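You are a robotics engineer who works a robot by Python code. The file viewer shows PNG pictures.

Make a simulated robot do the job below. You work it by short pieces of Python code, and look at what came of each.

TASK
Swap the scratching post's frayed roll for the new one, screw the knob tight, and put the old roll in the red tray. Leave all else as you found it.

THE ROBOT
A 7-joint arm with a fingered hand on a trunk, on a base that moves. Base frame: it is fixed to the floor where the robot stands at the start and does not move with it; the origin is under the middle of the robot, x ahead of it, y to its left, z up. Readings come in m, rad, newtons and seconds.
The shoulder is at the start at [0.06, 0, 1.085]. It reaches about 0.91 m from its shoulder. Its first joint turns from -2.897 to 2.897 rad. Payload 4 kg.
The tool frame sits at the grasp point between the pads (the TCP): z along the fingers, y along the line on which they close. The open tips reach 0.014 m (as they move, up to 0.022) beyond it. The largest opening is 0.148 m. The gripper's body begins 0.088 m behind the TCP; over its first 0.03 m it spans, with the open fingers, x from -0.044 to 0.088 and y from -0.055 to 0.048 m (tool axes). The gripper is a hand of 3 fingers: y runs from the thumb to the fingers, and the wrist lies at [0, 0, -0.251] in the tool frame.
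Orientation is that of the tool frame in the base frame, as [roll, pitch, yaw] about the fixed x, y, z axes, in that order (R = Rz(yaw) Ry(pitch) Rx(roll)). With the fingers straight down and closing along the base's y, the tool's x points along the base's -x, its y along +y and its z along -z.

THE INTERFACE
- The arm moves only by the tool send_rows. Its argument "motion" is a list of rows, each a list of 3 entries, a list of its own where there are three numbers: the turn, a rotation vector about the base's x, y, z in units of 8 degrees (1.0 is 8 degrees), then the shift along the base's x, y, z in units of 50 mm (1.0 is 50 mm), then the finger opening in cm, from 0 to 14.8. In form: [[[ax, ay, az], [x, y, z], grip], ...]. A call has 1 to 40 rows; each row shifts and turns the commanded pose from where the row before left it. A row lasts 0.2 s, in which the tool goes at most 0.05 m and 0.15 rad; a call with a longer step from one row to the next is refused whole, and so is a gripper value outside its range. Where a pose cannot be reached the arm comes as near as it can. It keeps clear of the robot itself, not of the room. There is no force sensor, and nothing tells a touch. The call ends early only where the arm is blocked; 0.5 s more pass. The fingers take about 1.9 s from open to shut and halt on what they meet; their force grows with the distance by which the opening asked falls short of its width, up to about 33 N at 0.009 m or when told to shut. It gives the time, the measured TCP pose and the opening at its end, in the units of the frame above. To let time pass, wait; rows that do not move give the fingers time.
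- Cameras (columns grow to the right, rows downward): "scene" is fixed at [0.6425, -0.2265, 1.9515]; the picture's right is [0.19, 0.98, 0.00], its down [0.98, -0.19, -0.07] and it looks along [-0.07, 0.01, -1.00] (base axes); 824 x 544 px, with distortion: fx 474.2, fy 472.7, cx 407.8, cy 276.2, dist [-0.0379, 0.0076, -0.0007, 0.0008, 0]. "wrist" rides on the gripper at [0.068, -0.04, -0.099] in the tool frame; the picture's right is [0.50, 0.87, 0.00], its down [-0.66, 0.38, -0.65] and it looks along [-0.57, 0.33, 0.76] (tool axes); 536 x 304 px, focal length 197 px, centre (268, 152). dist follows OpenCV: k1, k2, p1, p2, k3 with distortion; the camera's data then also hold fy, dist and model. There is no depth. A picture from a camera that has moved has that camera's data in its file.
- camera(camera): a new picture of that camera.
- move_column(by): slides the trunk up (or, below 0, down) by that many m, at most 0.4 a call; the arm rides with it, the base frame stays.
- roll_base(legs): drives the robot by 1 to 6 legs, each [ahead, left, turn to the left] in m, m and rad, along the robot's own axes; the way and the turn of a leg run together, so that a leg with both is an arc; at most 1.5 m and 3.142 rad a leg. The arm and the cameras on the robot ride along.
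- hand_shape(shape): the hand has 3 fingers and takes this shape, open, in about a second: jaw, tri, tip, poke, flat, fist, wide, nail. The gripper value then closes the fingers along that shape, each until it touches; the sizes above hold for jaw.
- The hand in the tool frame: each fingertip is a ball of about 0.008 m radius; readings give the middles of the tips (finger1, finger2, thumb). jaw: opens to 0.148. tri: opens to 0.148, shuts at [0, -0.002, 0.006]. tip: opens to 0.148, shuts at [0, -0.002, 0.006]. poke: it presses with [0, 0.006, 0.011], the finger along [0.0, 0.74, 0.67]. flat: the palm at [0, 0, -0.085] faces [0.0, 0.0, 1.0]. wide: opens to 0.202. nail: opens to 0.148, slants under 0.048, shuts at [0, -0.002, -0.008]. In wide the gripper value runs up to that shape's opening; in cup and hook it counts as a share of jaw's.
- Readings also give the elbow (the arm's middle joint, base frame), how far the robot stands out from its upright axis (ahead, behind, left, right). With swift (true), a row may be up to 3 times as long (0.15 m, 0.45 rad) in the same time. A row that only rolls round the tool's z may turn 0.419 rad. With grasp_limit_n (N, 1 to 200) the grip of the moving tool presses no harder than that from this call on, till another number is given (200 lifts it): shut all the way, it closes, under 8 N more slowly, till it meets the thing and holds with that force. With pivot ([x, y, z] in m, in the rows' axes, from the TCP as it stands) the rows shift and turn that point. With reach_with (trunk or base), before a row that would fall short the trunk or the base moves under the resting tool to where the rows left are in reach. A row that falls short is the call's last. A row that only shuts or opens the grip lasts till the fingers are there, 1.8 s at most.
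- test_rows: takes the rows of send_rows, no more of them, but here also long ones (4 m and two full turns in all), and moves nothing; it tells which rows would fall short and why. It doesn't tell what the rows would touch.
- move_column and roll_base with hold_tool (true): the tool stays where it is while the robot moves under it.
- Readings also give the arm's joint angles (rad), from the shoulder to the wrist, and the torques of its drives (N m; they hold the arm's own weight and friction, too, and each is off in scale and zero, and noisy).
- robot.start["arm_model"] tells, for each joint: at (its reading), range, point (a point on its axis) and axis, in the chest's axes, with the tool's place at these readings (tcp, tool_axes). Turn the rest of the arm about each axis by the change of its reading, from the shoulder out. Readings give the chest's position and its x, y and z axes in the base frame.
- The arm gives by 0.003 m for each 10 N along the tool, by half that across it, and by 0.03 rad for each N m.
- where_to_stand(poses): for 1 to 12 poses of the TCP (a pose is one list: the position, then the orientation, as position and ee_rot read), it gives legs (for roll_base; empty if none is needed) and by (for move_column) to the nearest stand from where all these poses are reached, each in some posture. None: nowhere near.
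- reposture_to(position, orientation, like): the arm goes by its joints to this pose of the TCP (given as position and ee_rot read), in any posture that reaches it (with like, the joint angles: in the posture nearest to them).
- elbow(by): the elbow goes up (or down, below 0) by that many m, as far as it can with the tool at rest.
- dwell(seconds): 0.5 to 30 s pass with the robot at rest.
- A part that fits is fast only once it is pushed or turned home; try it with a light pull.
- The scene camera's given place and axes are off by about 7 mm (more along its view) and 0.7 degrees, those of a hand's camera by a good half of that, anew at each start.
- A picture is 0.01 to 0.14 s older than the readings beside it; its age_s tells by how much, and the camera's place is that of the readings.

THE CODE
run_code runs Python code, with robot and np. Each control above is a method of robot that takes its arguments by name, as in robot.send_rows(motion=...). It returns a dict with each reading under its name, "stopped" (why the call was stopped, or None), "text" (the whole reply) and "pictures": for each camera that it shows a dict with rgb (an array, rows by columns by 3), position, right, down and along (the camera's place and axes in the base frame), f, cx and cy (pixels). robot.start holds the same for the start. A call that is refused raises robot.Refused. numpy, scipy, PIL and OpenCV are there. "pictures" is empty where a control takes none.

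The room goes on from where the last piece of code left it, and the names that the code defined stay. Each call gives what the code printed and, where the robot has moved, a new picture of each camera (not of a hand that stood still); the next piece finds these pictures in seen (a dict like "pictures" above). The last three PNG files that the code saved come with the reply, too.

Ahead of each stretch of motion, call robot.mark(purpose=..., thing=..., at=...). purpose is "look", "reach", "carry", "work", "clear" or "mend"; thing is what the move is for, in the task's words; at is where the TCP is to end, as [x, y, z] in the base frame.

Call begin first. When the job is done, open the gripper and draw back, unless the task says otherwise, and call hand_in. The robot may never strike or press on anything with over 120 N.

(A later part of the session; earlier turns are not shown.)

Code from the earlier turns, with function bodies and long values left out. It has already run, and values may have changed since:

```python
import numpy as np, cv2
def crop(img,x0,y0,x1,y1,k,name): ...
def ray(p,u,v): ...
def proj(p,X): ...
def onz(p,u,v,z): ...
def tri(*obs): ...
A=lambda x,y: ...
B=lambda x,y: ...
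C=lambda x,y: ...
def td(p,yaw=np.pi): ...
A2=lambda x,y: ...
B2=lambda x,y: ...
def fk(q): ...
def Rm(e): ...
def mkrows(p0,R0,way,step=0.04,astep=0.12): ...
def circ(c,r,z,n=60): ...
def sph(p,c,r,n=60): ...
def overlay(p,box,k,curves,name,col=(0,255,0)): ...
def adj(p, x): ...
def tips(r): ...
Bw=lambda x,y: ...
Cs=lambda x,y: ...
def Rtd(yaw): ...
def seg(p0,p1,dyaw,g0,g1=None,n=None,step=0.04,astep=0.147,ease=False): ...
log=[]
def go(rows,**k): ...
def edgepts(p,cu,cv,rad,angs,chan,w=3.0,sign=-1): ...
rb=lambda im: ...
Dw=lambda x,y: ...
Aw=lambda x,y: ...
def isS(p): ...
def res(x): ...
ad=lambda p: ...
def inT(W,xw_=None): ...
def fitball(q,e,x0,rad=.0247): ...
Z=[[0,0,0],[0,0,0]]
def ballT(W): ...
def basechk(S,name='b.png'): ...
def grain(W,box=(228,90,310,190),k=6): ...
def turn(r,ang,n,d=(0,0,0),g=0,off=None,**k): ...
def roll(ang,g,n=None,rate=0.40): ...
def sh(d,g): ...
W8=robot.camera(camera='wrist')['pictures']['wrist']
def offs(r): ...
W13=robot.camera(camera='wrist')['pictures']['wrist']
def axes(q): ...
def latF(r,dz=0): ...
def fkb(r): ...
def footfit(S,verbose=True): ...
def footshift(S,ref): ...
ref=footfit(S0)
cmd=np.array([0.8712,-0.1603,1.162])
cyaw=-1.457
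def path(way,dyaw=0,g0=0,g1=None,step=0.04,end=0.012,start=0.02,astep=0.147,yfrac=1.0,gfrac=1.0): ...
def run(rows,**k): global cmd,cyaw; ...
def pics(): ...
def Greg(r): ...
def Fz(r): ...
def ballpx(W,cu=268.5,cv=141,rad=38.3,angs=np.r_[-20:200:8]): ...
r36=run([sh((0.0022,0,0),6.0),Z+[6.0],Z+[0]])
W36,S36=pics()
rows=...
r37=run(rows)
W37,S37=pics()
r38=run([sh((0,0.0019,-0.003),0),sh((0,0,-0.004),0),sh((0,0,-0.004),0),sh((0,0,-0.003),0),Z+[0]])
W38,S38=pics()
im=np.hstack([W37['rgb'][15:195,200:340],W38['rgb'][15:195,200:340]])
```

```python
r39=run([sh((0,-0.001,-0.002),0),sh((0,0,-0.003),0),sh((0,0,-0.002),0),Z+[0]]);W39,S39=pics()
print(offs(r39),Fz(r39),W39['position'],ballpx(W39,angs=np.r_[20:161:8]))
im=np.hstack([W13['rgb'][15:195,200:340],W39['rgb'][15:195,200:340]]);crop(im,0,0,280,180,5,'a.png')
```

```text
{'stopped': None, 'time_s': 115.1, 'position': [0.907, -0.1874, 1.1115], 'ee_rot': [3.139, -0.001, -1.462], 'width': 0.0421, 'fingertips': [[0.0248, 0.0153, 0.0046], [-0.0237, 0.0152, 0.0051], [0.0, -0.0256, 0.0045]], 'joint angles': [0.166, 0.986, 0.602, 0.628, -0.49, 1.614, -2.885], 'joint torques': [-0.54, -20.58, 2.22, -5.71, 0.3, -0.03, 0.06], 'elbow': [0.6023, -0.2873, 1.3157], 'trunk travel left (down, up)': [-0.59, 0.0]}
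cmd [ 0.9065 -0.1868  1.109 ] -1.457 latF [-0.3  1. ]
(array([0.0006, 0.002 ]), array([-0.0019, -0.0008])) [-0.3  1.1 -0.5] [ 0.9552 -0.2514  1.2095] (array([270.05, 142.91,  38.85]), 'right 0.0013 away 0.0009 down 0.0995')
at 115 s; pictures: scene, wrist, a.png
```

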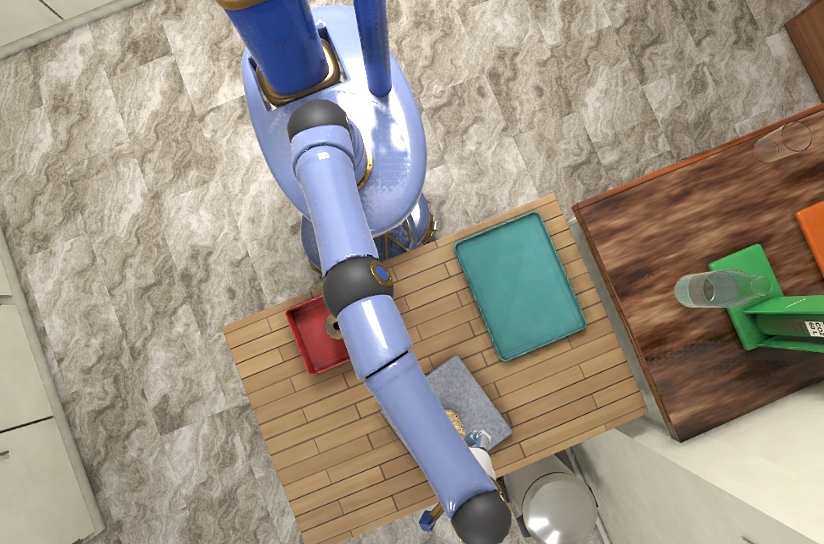

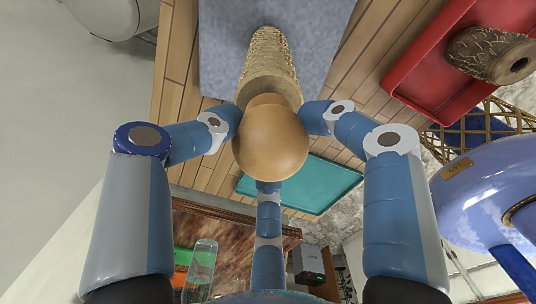

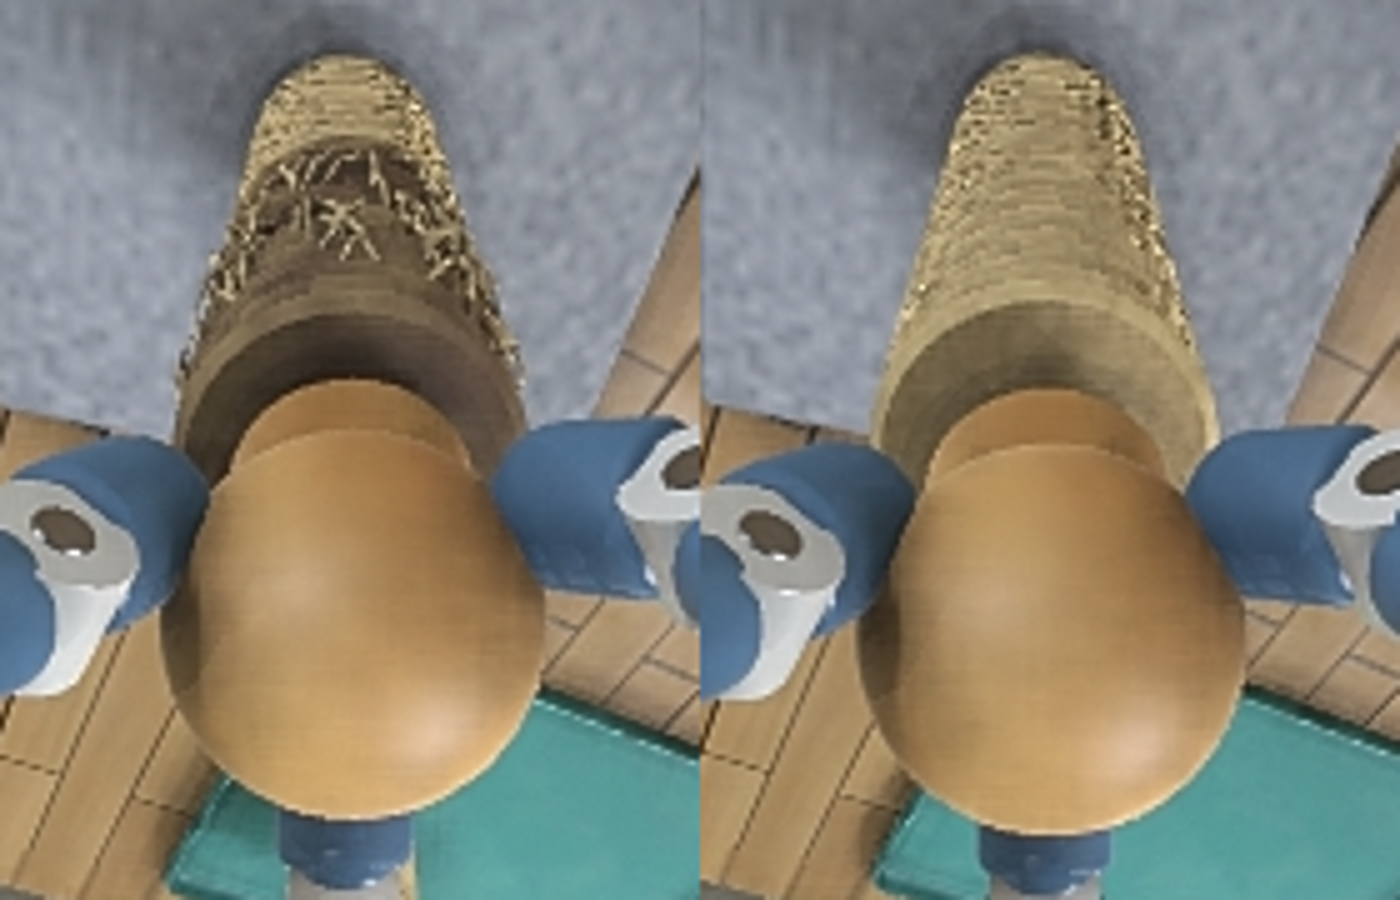

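```python
r40=run([sh((0,-0.0003,-0.003),0),sh((0,0,-0.003),0),Z+[0]]);W40,S40=pics()
print(offs(r40),Fz(r40),W40['position'],ballpx(W40,angs=np.r_[20:161:8]))
im=np.hstack([W13['rgb'][15:195,200:340],W40['rgb'][15:195,200:340]]);crop(im,0,0,280,180,5,'a.png')
```

```text
{'stopped': None, 'time_s': 115.9, 'position': [0.9081, -0.1891, 1.1037], 'ee_rot': [3.139, -0.001, -1.462], 'width': 0.0425, 'fingertips': [[0.0258, 0.0146, 0.0053], [-0.0237, 0.0152, 0.0051], [0.0, -0.0256, 0.0045]], 'joint angles': [0.175, 0.979, 0.602, 0.663, -0.489, 1.588, -2.878], 'joint torques': [-1.76, -20.68, 3.46, -5.32, 0.97, 0.93, -0.01], 'elbow': [0.5988, -0.2928, 1.317], 'trunk travel left (down, up)': [-0.59, 0.0]}
cmd [ 0.9065 -0.1871  1.103 ] -1.457 latF [-4.8  2.1]
(array([0.0009, 0.0022]), array([-0.0021, -0.0011])) [-4.8  2.2  0.9] [ 0.9558 -0.2533  1.2013] (array([269.39, 142.62,  38.88]), 'right 0.0009 away 0.0007 down 0.0995')
at 116 s; pictures: scene, wrist, a.png
```

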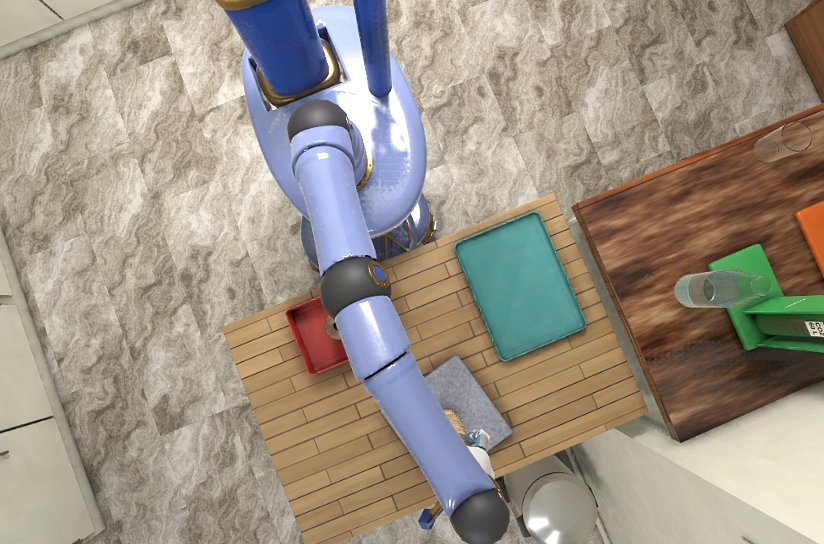

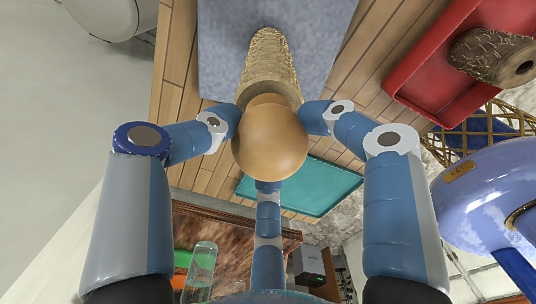

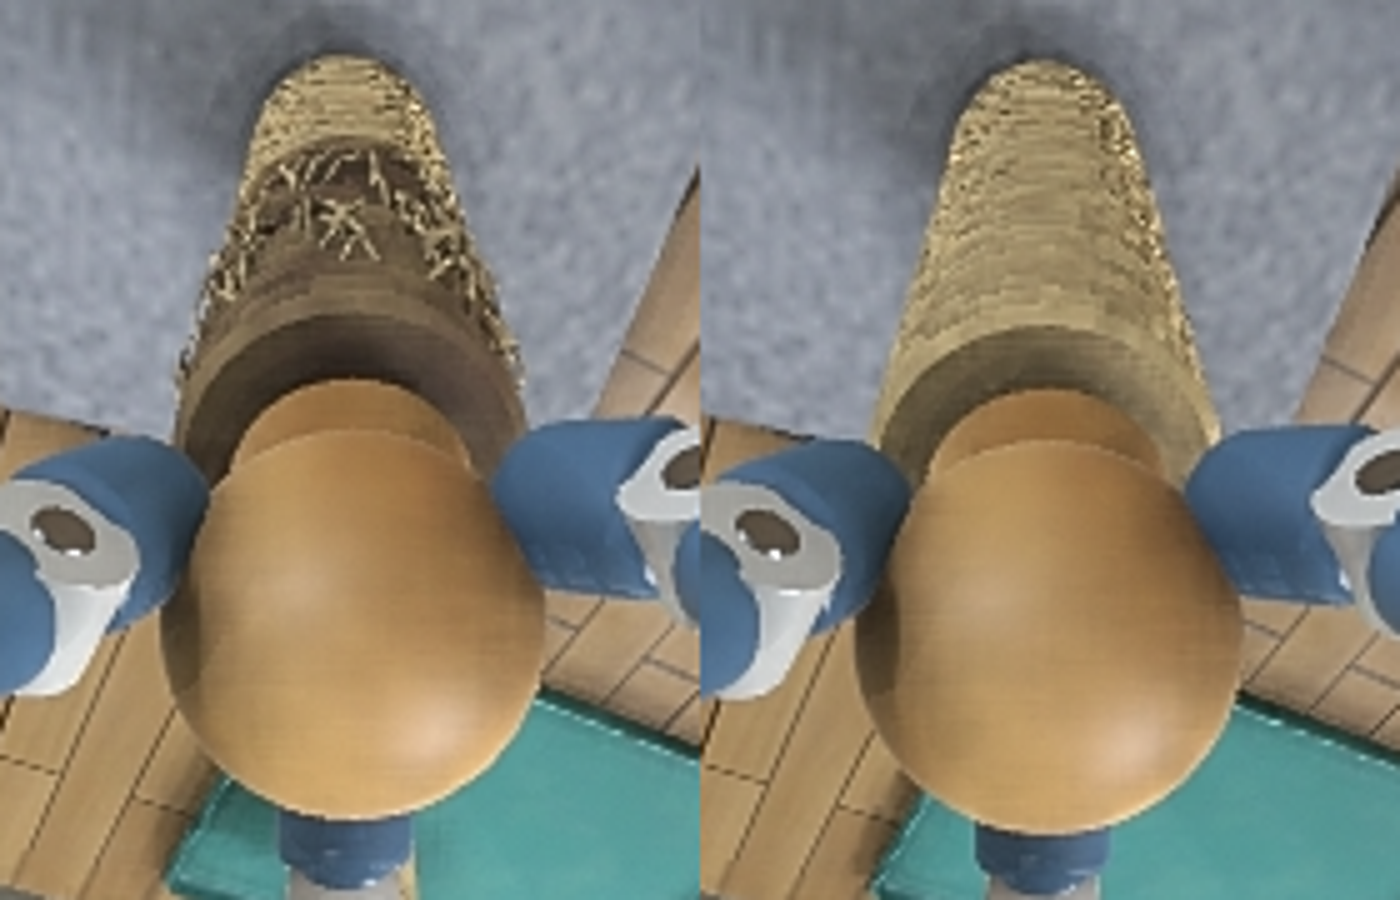

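```python
robot.mark(purpose='work',thing='knob',at=[0.906,-0.188,1.099])
def pturn(r,ang,n,d,off,g=0,pre=[]):
    global cmd,cyaw
    pv=Rtd(cyaw)@np.array(off)
    rows=pre+[[[0,0,float(np.degrees(ang)/8/n)],list(map(float,np.array(d)/0.05/n)),g] for i in range(n)]
    r=go(rows,pivot=list(map(float,pv)))
    cmd=cmd+0.05*np.sum([a[1] for a in rows],0)+pv-Rtd(cyaw+ang)@np.array(off);cyaw+=ang
    print('cmd',cmd,round(cyaw,3),'F',Fz(r),offs(r));return r
r41=pturn(r40,-2.9,20,(0,0,-0.0007),(0.0002,0.0014,0),pre=[sh((0.001,-0.0004,-0.0015),0)])
W41,S41=pics();print(W41['position'],footshift(S41,ref))
crop(W41['rgb'],200,15,340,195,5,'a.png')
```

```text
{'stopped': None, 'time_s': 120.4, 'position': [0.9048, -0.1895, 1.1043], 'ee_rot': [-3.142, -0.005, 1.925], 'width': 0.0424, 'fingertips': [[0.0243, 0.0154, 0.0049], [-0.0237, 0.0152, 0.0051], [0.0, -0.0256, 0.0045]], 'joint angles': [0.04, 0.92, 0.15, 0.693, -0.113, 1.534, -0.106], 'joint torques': [0.53, -22.29, -0.32, -7.71, -0.53, -0.11, 0.07], 'elbow': [0.5878, -0.2661, 1.3294], 'trunk travel left (down, up)': [-0.59, 0.0]}
cmd [ 0.9049 -0.1885  1.1008] -4.357 F [ 0.8 -1.6  2.4] (array([0.0004, 0.0019]), array([0.0016, 0.001 ]))
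[ 0.8453 -0.1391  1.2028] (array([ 0.0024, -0.0009,  0.0071]), 52, np.float64(0.2665942867913532))
at 120 s; pictures: scene, wrist, a.png
```

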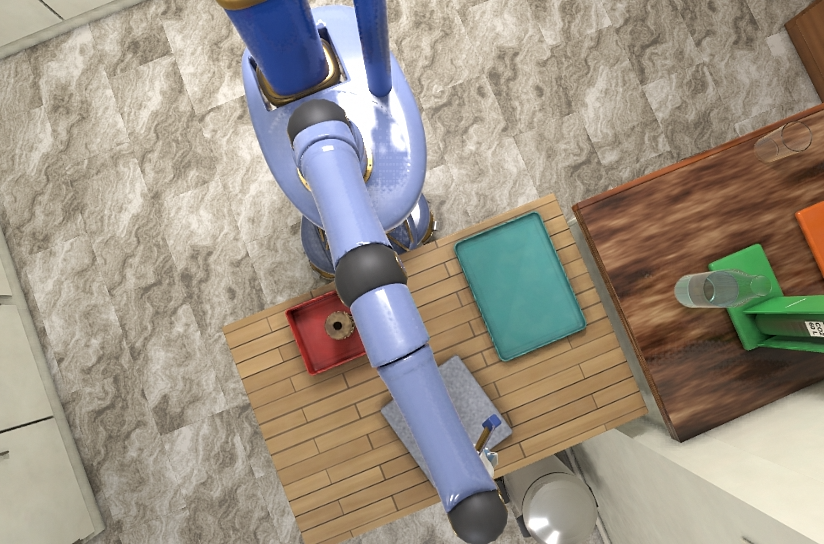

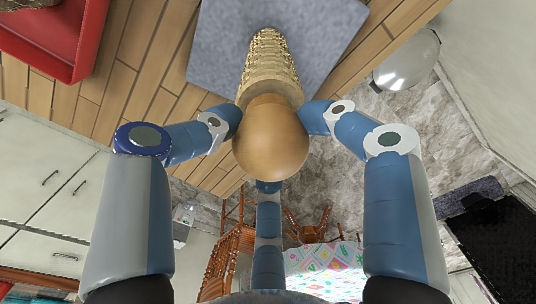

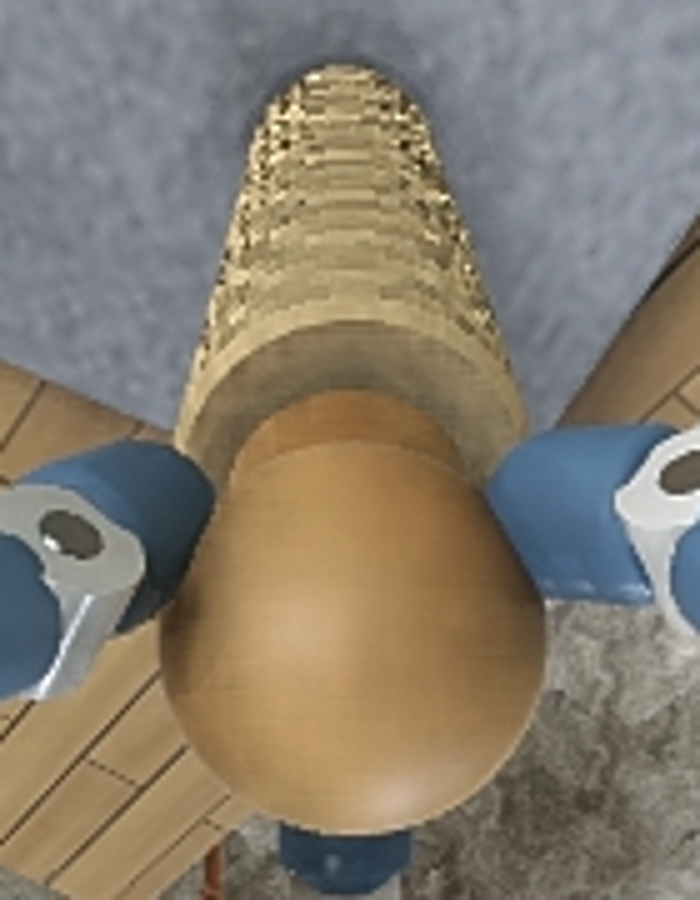

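```python
r42=pturn(r41,-3.0,21,(0,0,-0.002),(0.0002,0.0014,0))
W42,S42=pics();print(W42['position'],footshift(S42,ref),ballpx(W42,angs=np.r_[20:161:8]))
crop(W42['rgb'],200,15,340,195,5,'a.png')
```

```text
{'stopped': None, 'time_s': 125.0, 'position': [0.9084, -0.1879, 1.1025], 'ee_rot': [-3.139, -0.003, -1.083], 'width': 0.0424, 'fingertips': [[0.0242, 0.0144, 0.0046], [-0.0237, 0.0152, 0.0051], [0.0, -0.0256, 0.0045]], 'joint angles': [-0.127, 0.948, -0.333, 0.667, 0.267, 1.553, 2.768], 'joint torques': [1.01, -18.23, -2.6, -5.32, -0.78, 0.6, 0.05], 'elbow': [0.586, -0.2321, 1.3245], 'trunk travel left (down, up)': [-0.59, 0.0]}
cmd [ 0.9073 -0.187   1.0988] -7.357 F [-2. -3. -3.] (array([0.    , 0.0017]), array([-0.0015, -0.0008]))
[ 0.975  -0.2286  1.2013] (array([ 0.0021, -0.0012,  0.0055]), 54, np.float64(0.3038298189663713)) (array([269.83, 143.34,  38.99]), 'right 0.0012 away 0.0008 down 0.0990')
at 125 s; pictures: scene, wrist, a.png
```

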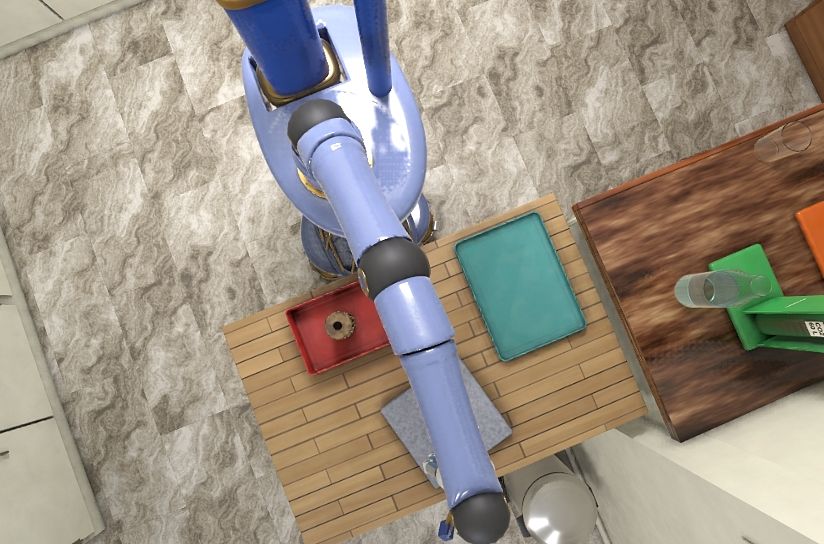

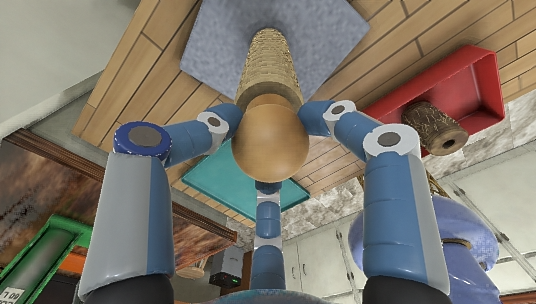

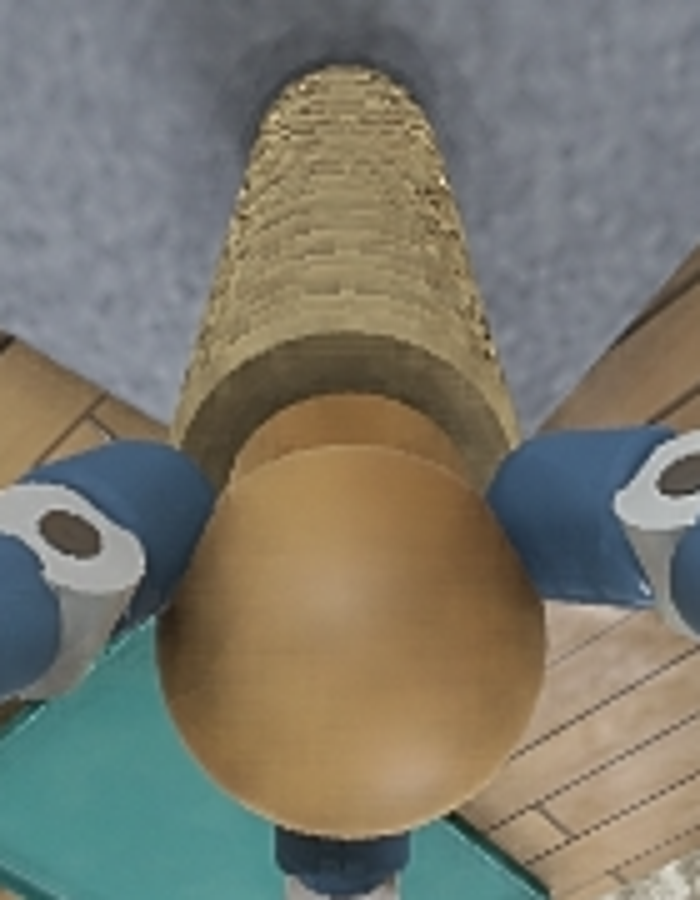

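```python
rows=[sh((0,0,0.0007),0),Z+[6.2],sh((-0.0009,0,0),6.2)]+roll(5.9,6.2)+[Z+[0],sh((0,0,-0.0012),0)]+roll(-5.9,0,rate=0.30)
print(len(rows))
r43=run(rows,grasp_limit_n=12)
def status(r,name='a.png'):
    W,S=pics();b=ballpx(W,angs=np.r_[20:161:8])
    print('F',Fz(r),'tq7',r['joint torques'][6],'offs',offs(r)[1],'foot',footshift(S,ref),b,'ball z',round(W['position'][2]-float(b[1].split()[-1]),4))
    crop(W['rgb'],200,15,340,195,5,name);return W,S
W43,S43=status(r43)
```

```text
40
{'stopped': None, 'time_s': 135.5, 'position': [0.9064, -0.189, 1.0993], 'ee_rot': [3.138, 0.0, -1.084], 'width': 0.043, 'fingertips': [[0.0241, 0.0143, 0.0056], [-0.0245, 0.0153, 0.0056], [-0.0001, -0.0288, 0.0057]], 'joint angles': [-0.131, 0.946, -0.34, 0.672, 0.272, 1.555, 2.766], 'joint torques': [-3.28, -21.25, -0.62, -6.69, 1.31, 0.28, 0.06], 'elbow': [0.5864, -0.2337, 1.3224], 'trunk travel left (down, up)': [-0.59, 0.0]}
cmd [ 0.9064 -0.187   1.0983] -7.357 latF [-1.7  5.1]
F [-1.7  4.7  0.4] tq7 0.06 offs [-0.      0.0005] foot (array([ 0.0022, -0.0012,  0.0062]), 55, np.float64(0.3622329074472255)) (array([267.51, 143.61,  39.37]), 'right -0.0003 away 0.0002 down 0.0979') ball z 1.1018
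at 135 s; pictures: scene, wrist, a.png
```

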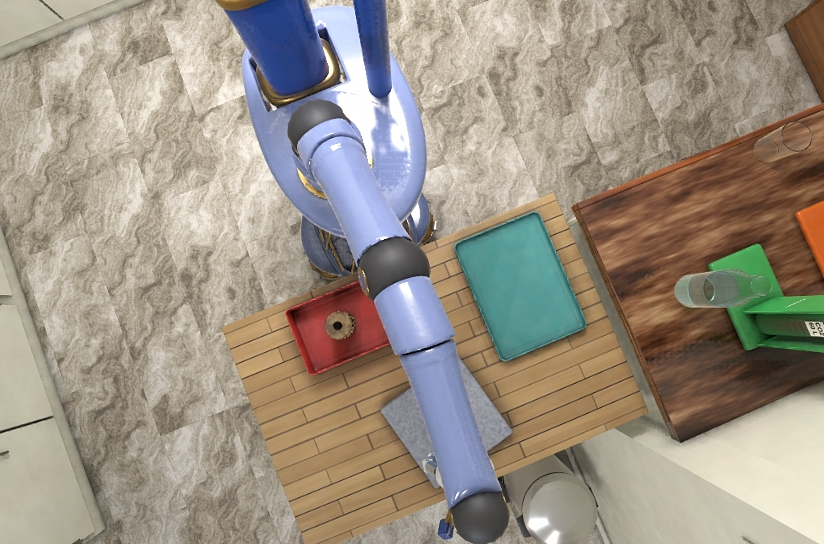

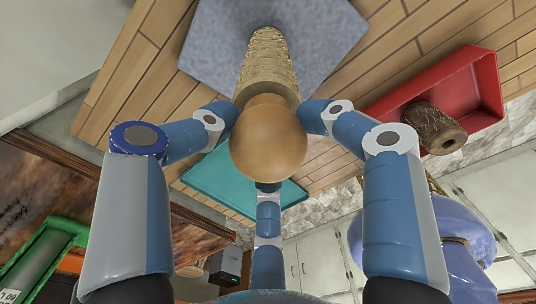

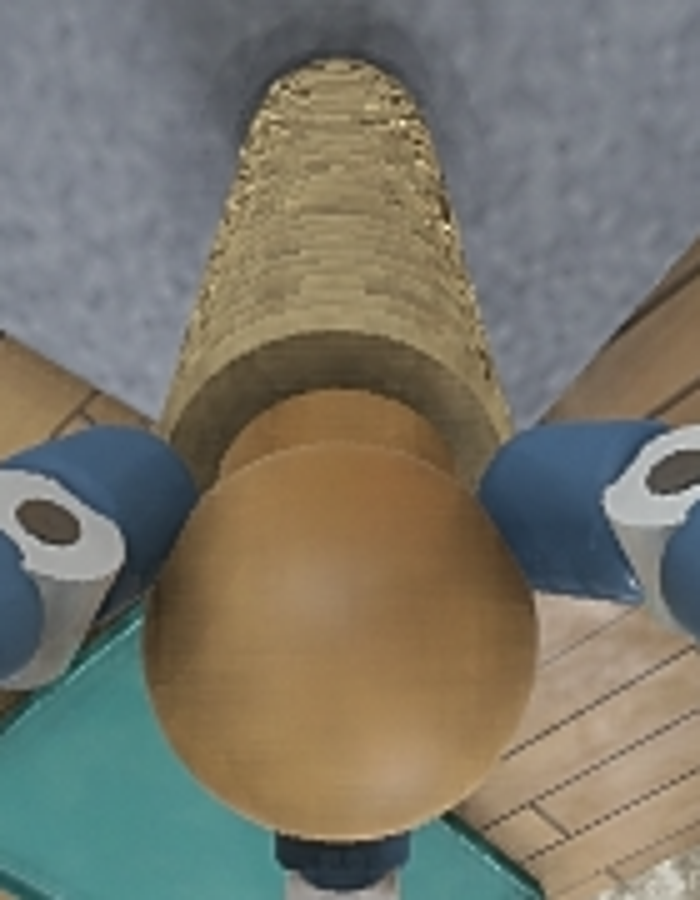

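```python
rows=[Z+[6.2],sh((0,-0.0005,0.0008),6.2)]+roll(5.9,6.2)+[Z+[0],sh((0,0,-0.001),0)]+roll(-5.9,0,rate=0.30)
r44=run(rows)
W44,S44=status(r44)
```

```text
{'stopped': None, 'time_s': 145.6, 'position': [0.9055, -0.1881, 1.0992], 'ee_rot': [3.142, 0.003, -1.072], 'width': 0.0439, 'fingertips': [[0.0259, 0.0144, 0.0054], [-0.0237, 0.0129, 0.0059], [-0.0002, -0.0289, 0.0045]], 'joint angles': [-0.138, 0.941, -0.358, 0.696, 0.291, 1.538, 2.744], 'joint torques': [0.8, -19.74, -2.27, -6.35, -0.66, 0.22, 0.04], 'elbow': [0.583, -0.2311, 1.3249], 'trunk travel left (down, up)': [-0.59, 0.0]}
cmd [ 0.9064 -0.1875  1.0981] -7.357 latF [-0.7 -2.3]
F [-0.6 -2.2 -0.8] tq7 0.04 offs [ 0.0011 -0.0012] foot (array([ 0.002 , -0.0012,  0.0055]), 54, np.float64(0.35887788665178644)) (array([267.93, 142.14,  39.32]), 'right -0.0000 away -0.0004 down 0.0986') ball z 1.0991
at 146 s; pictures: scene, wrist, a.png
```

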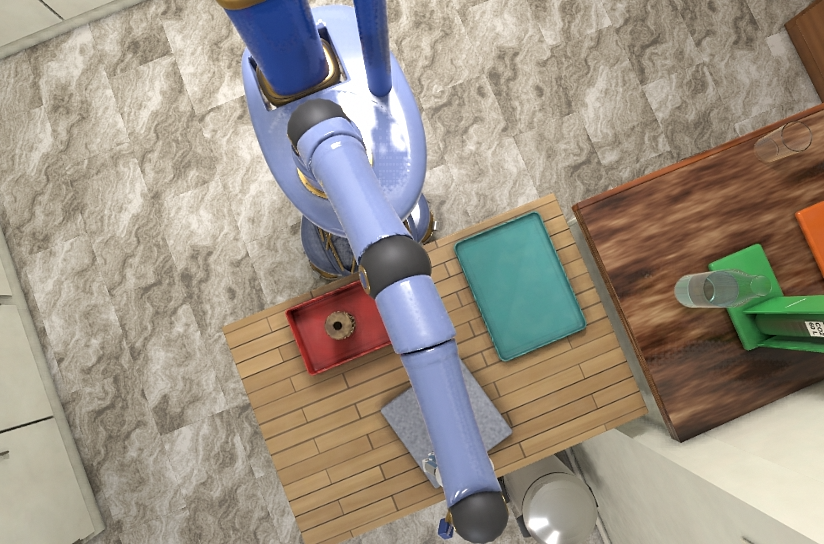

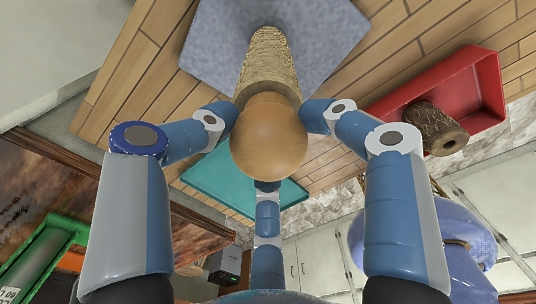

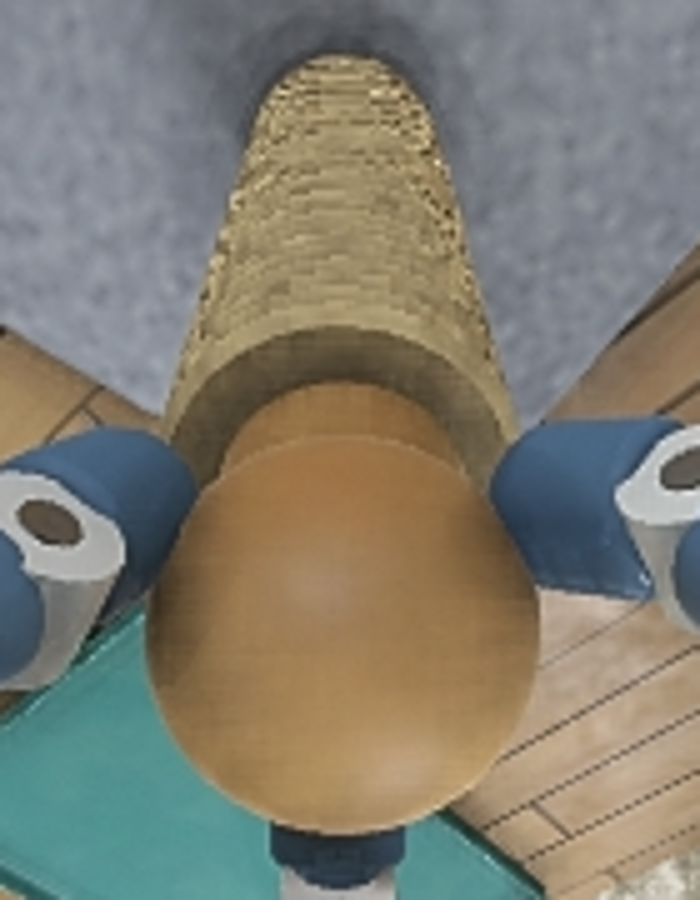

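```python
rows=[Z+[6.2],sh((0.0003,0,0.0008),6.2)]+roll(5.9,6.2)+[Z+[0],sh((0,0,-0.001),0)]+roll(-5.9,0,rate=0.30)
r45=run(rows)
W45,S45=status(r45)
```

```text
{'stopped': None, 'time_s': 155.7, 'position': [0.9082, -0.1885, 1.0994], 'ee_rot': [3.14, 0.002, -1.072], 'width': 0.043, 'fingertips': [[0.0255, 0.0151, 0.0045], [-0.0256, 0.0141, 0.005], [0.0002, -0.0271, 0.0049]], 'joint angles': [-0.131, 0.953, -0.351, 0.665, 0.284, 1.557, 2.751], 'joint torques': [0.92, -22.73, -3.07, -7.51, -0.67, -0.34, 0.13], 'elbow': [0.5895, -0.2342, 1.3188], 'trunk travel left (down, up)': [-0.59, 0.0]}
cmd [ 0.9067 -0.1875  1.0979] -7.357 latF [ 1.5 -2.1]
F [ 1.6 -2.3  2.9] tq7 0.13 offs [-0.0012 -0.001 ] foot (array([ 0.0022, -0.0012,  0.0062]), 55, np.float64(0.3543935167060095)) (array([268.94, 143.42,  38.85]), 'right 0.0006 away 0.0011 down 0.0993') ball z 1.0976
at 156 s; pictures: scene, wrist, a.png
```

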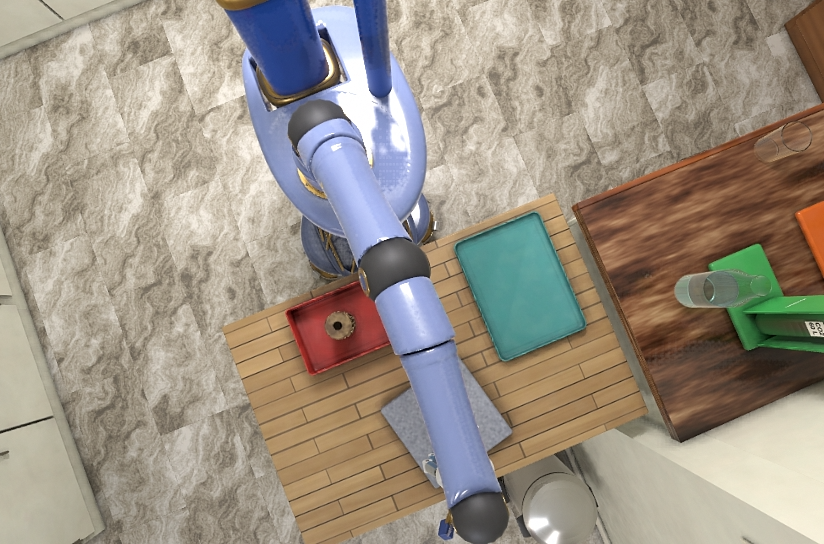

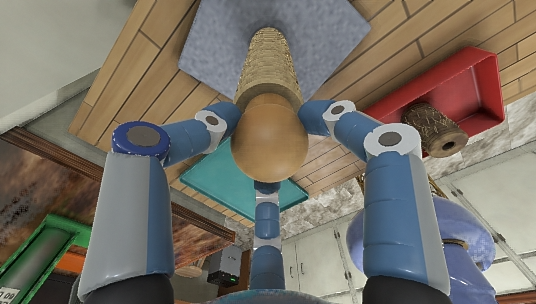

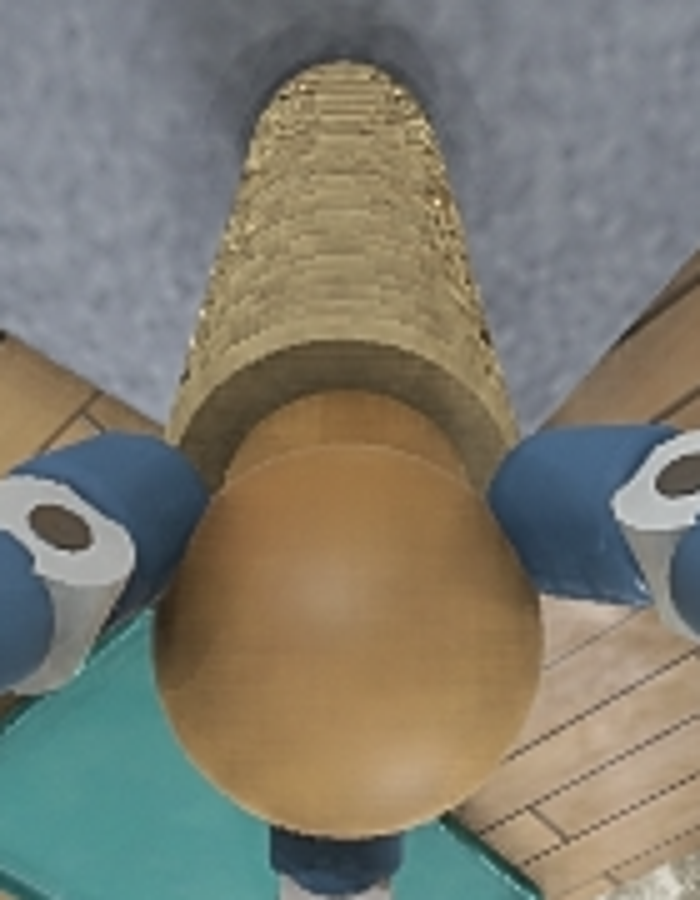

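```python
rows=[Z+[6.2],sh((-0.0003,0,0.0008),6.2)]+roll(3.2,6.2)+[Z+[0],sh((0,0,-0.0025),0)]+roll(-0.3,0,n=2)
r46=run(rows,grasp_limit_n=200)
W46,S46=status(r46)
```

```text
{'stopped': None, 'time_s': 161.0, 'position': [0.9064, -0.1891, 1.0983], 'ee_rot': [3.14, -0.002, 1.829], 'width': 0.0434, 'fingertips': [[0.024, 0.0131, 0.0045], [-0.0238, 0.0165, 0.005], [0.0002, -0.0271, 0.0049]], 'joint angles': [0.014, 0.927, 0.084, 0.686, -0.065, 1.531, -0.03], 'joint torques': [0.97, -18.3, -1.38, -6.23, -0.76, -0.14, 0.04], 'elbow': [0.5895, -0.2632, 1.3219], 'trunk travel left (down, up)': [-0.59, 0.0]}
cmd [ 0.9064 -0.1875  1.0962] -4.457 latF [ 1.1 -2.3]
F [ 1.2 -2.5 -3.5] tq7 0.04 offs [ 0.0009 -0.0007] foot (array([ 0.0022, -0.0013,  0.0043]), 54, np.float64(0.34974368677648315)) (array([268.92, 144.69,  37.06]), 'right 0.0006 away 0.0056 down 0.1035') ball z 1.0935
at 161 s; pictures: scene, wrist, a.png
```

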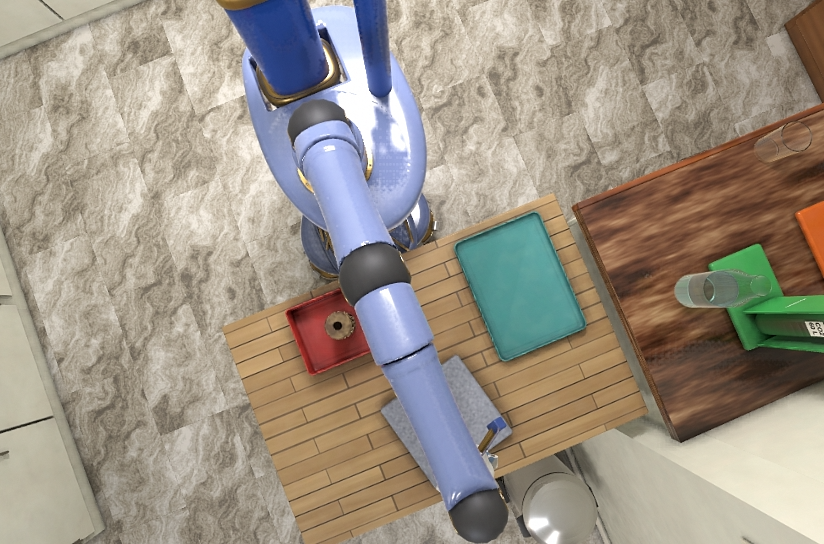

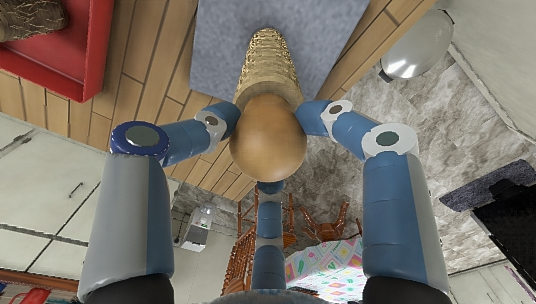

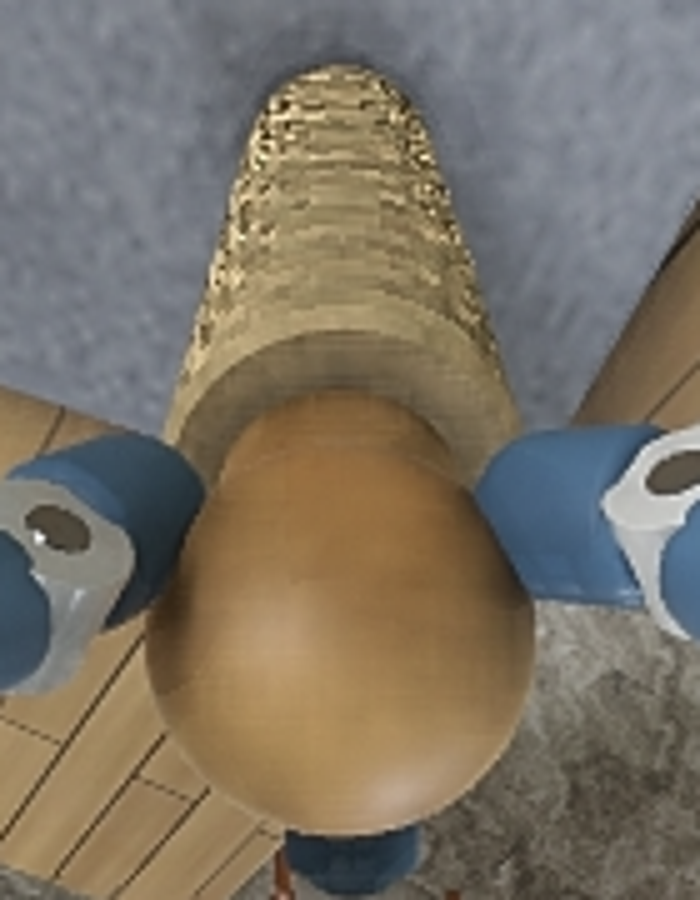

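```python
def step(ang,n=2):
    global cyaw
    r=robot.send_rows(motion=roll(ang,0,n=n));log.append(r);cyaw+=ang
    S=robot.camera(camera='scene')['pictures']['scene'];fs=footshift(S,ref)[0]
    print(r['stopped'],'yaw',r['ee_rot'][2],'cmd',round((cyaw+np.pi)%(2*np.pi)-np.pi,3),'q7',r['joint angles'][6],'tq7',r['joint torques'][6],'F',Fz(r),'foot',fs,'w',r['width'])
    return r,fs
for i in range(9):
    r47,fs=step(-0.3)
    if r47['joint torques'][6]>0.2 or abs(fs[2]-0.005)>0.015:break
W47,S47=status(r47)
```

```text
None yaw 1.525 cmd 1.526 q7 0.272 tq7 0.06 F [ 0.8 -4.1 -3.1] foot [ 0.0015 -0.0014  0.0085] w 0.0434
None yaw 1.227 cmd 1.226 q7 0.559 tq7 -0.02 F [-1.7 -2.4 -1.8] foot [ 0.0023 -0.001   0.0064] w 0.0434
None yaw 0.924 cmd 0.926 q7 0.846 tq7 0.08 F [-3.7 -0.5 -1.8] foot [ 0.0023 -0.0011  0.0057] w 0.0434
None yaw 0.625 cmd 0.626 q7 1.131 tq7 0.02 F [-3.4  0.7  0. ] foot [ 0.0023 -0.0012  0.0056] w 0.0434
None yaw 0.325 cmd 0.326 q7 1.417 tq7 0.02 F [-3.3 -0.6  0.1] foot [ 0.0023 -0.0012  0.0046] w 0.0434
None yaw 0.03 cmd 0.026 q7 1.702 tq7 0.05 F [-3.9  0.4  0.1] foot [ 0.0022 -0.0012  0.0043] w 0.0429
None yaw -0.273 cmd -0.274 q7 1.988 tq7 0.13 F [-6.1  0.8 -1.7] foot [ 0.0022 -0.0013  0.0044] w 0.043
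None yaw -0.567 cmd -0.574 q7 2.267 tq7 0.3 F [-3.3  1.4 -1.7] foot [ 0.0022 -0.0011  0.0056] w 0.043
F [-3.3  1.4 -1.7] tq7 0.3 offs [-0.0009  0.0002] foot (array([ 0.0021, -0.0012,  0.0057]), 62, np.float64(0.33477420967405475)) (array([266.92, 143.22,  38.72]), 'right -0.0007 away 0.0013 down 0.0997') ball z 1.0971
at 167 s; pictures: scene, wrist, a.png
```

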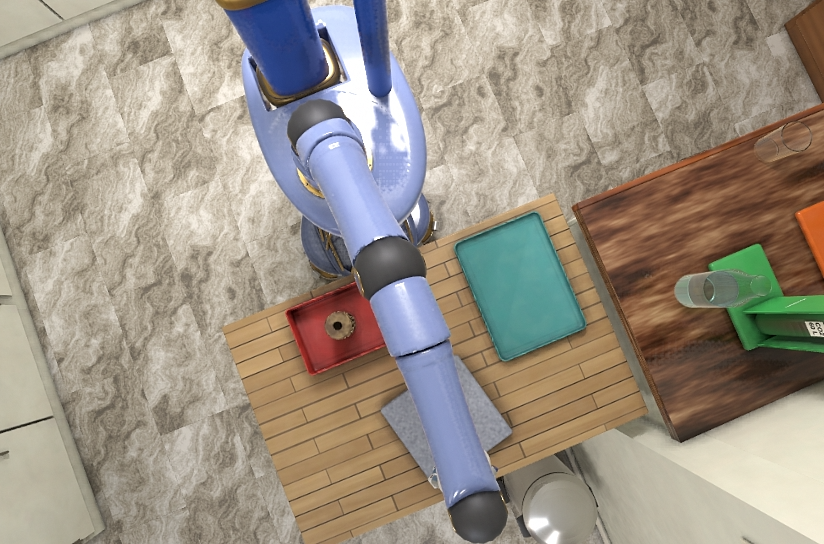

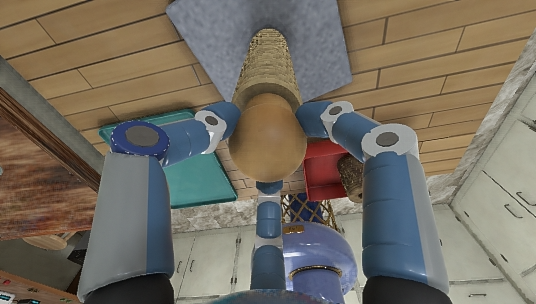

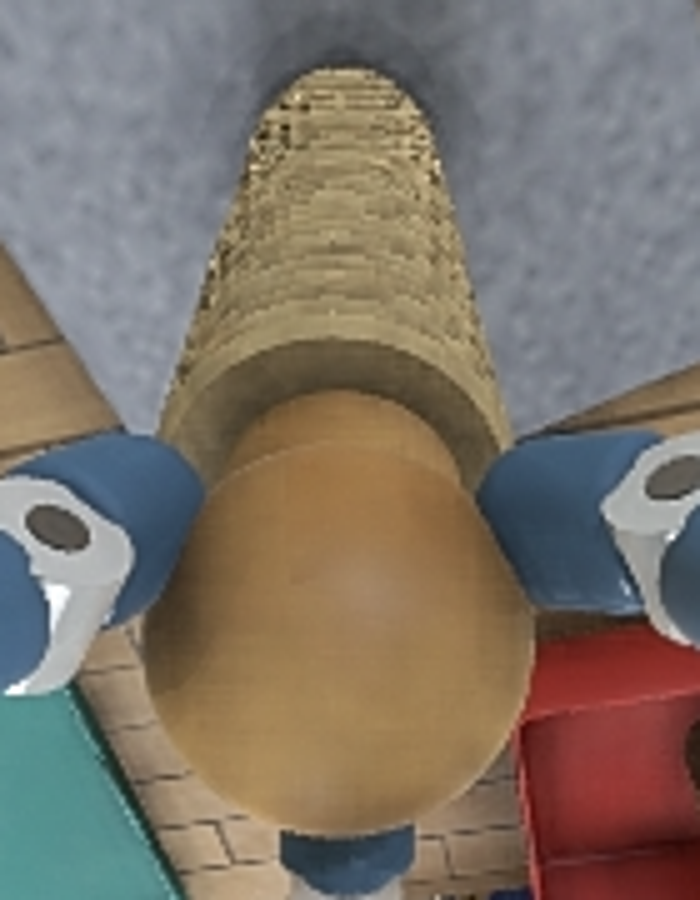

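```python
for i in range(4):
    r48,fs=step(-0.15,n=1)
    if r48['joint torques'][6]>0.8 or abs(fs[2]-0.005)>0.012:break
W48,S48=status(r48)
```

```text
None yaw -0.718 cmd -0.724 q7 2.41 tq7 0.36 F [-2.7  2.2 -1.7] foot [ 0.0021 -0.0012  0.0064] w 0.043
None yaw -0.86 cmd -0.874 q7 2.546 tq7 0.47 F [-2.8 -0.3 -1.8] foot [ 0.0021 -0.0011  0.006 ] w 0.0433
None yaw -1.01 cmd -1.024 q7 2.686 tq7 0.59 F [-3.3  0.  -2.5] foot [ 0.0021 -0.0012  0.0058] w 0.0433
None yaw -1.157 cmd -1.174 q7 2.831 tq7 0.59 F [-2.6 -0.7 -1.3] foot [ 0.0021 -0.0012  0.0046] w 0.0432
F [-2.6 -0.7 -1.3] tq7 0.59 offs [-0.0017 -0.0007] foot (array([ 0.0021, -0.0012,  0.0059]), 54, np.float64(0.34315452208244857)) (array([268.82, 143.29,  39.05]), 'right 0.0005 away 0.0007 down 0.0988') ball z 1.0983
at 169 s; pictures: scene, wrist, a.png
```

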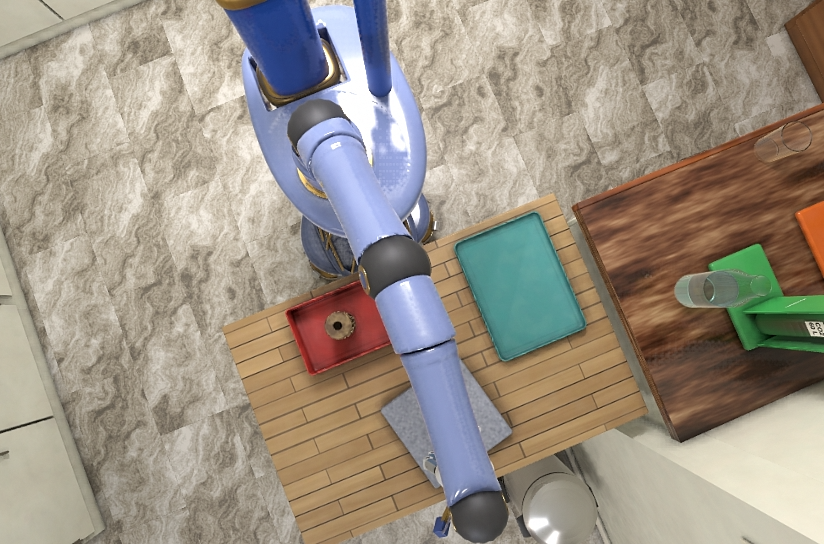

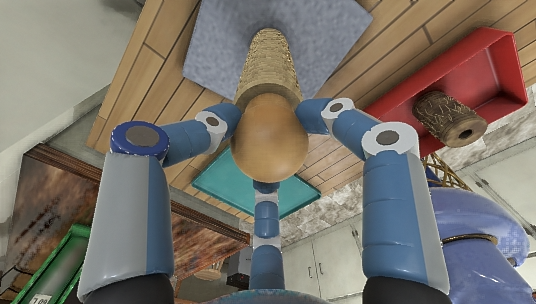

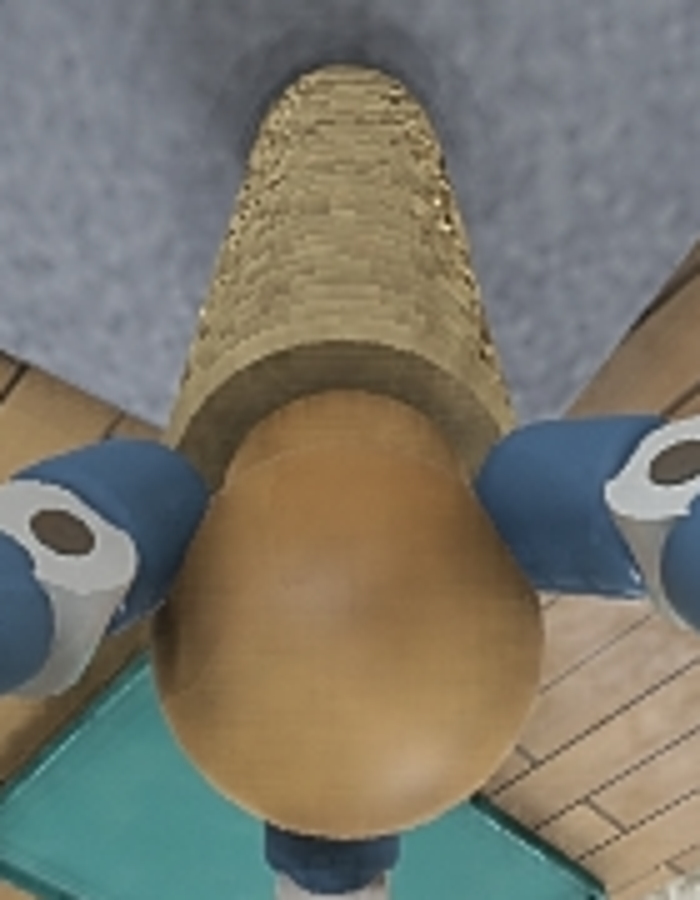

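```python
rows=[Z+[6.2]]+roll(1.5,6.2)+[Z+[0],sh((0,0,-0.001),0)]
r49=run(rows);W49,S49=status(r49,'b.png')
tq=[]
for i in range(5):
    r50,fs=step(-0.15,n=1);tq.append(r50['joint torques'][6])
    if tq[-1]>1.0 or abs(fs[2]-0.005)>0.012 or (len(tq)>=3 and tq[-1]-tq[-3]<0.04):break
W50,S50=status(r50)
```

```text
{'stopped': None, 'time_s': 173.1, 'position': [0.9066, -0.1884, 1.097], 'ee_rot': [-3.139, 0.002, 0.327], 'width': 0.0431, 'fingertips': [[0.024, 0.0143, 0.0055], [-0.0239, 0.0154, 0.0057], [-0.0001, -0.0265, 0.0043]], 'joint angles': [-0.061, 0.923, -0.126, 0.705, 0.101, 1.517, 1.414], 'joint torques': [1.01, -19.8, -1.17, -6.2, -0.39, 0.71, -0.06], 'elbow': [0.5876, -0.247, 1.3278], 'trunk travel left (down, up)': [-0.59, 0.0]}
cmd [ 0.9064 -0.1875  1.0952] -5.957 latF [-2.5 -2.1]
F [-2.5 -1.9 -0.7] tq7 -0.06 offs [ 0.0001 -0.0011] foot (array([ 0.0022, -0.0012,  0.0043]), 60, np.float64(0.35845494681474827)) (array([268.53, 145.63,  37.86]), 'right 0.0004 away 0.0043 down 0.1010') ball z 1.0947
None yaw 0.187 cmd 0.176 q7 1.546 tq7 0.29 F [ 0.2 -0.2  1.6] foot [ 0.0022 -0.0012  0.0044] w 0.0427
None yaw 0.05 cmd 0.026 q7 1.677 tq7 0.68 F [0.2 0.6 2.5] foot [ 0.0022 -0.0012  0.0047] w 0.0426
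None yaw -0.091 cmd -0.124 q7 1.812 tq7 0.95 F [-1.5  1.4  6.7] foot [ 0.0022 -0.0013  0.0037] w 0.0425
None yaw -0.24 cmd -0.274 q7 1.951 tq7 1.07 F [-1.4  1.3  4.8] foot [ 0.0008 -0.002  -0.0228] w 0.043
F [-1.4  1.3  4.8] tq7 1.07 offs [-0.0013 -0.0002] foot (array([ 0.0008, -0.002 , -0.0224]), 59, np.float64(0.3392152313315411)) (array([267.4 , 147.06,  37.7 ]), 'right -0.0004 away 0.0054 down 0.1008') ball z 1.0951
at 177 s; pictures: scene, wrist, b.png, a.png
```

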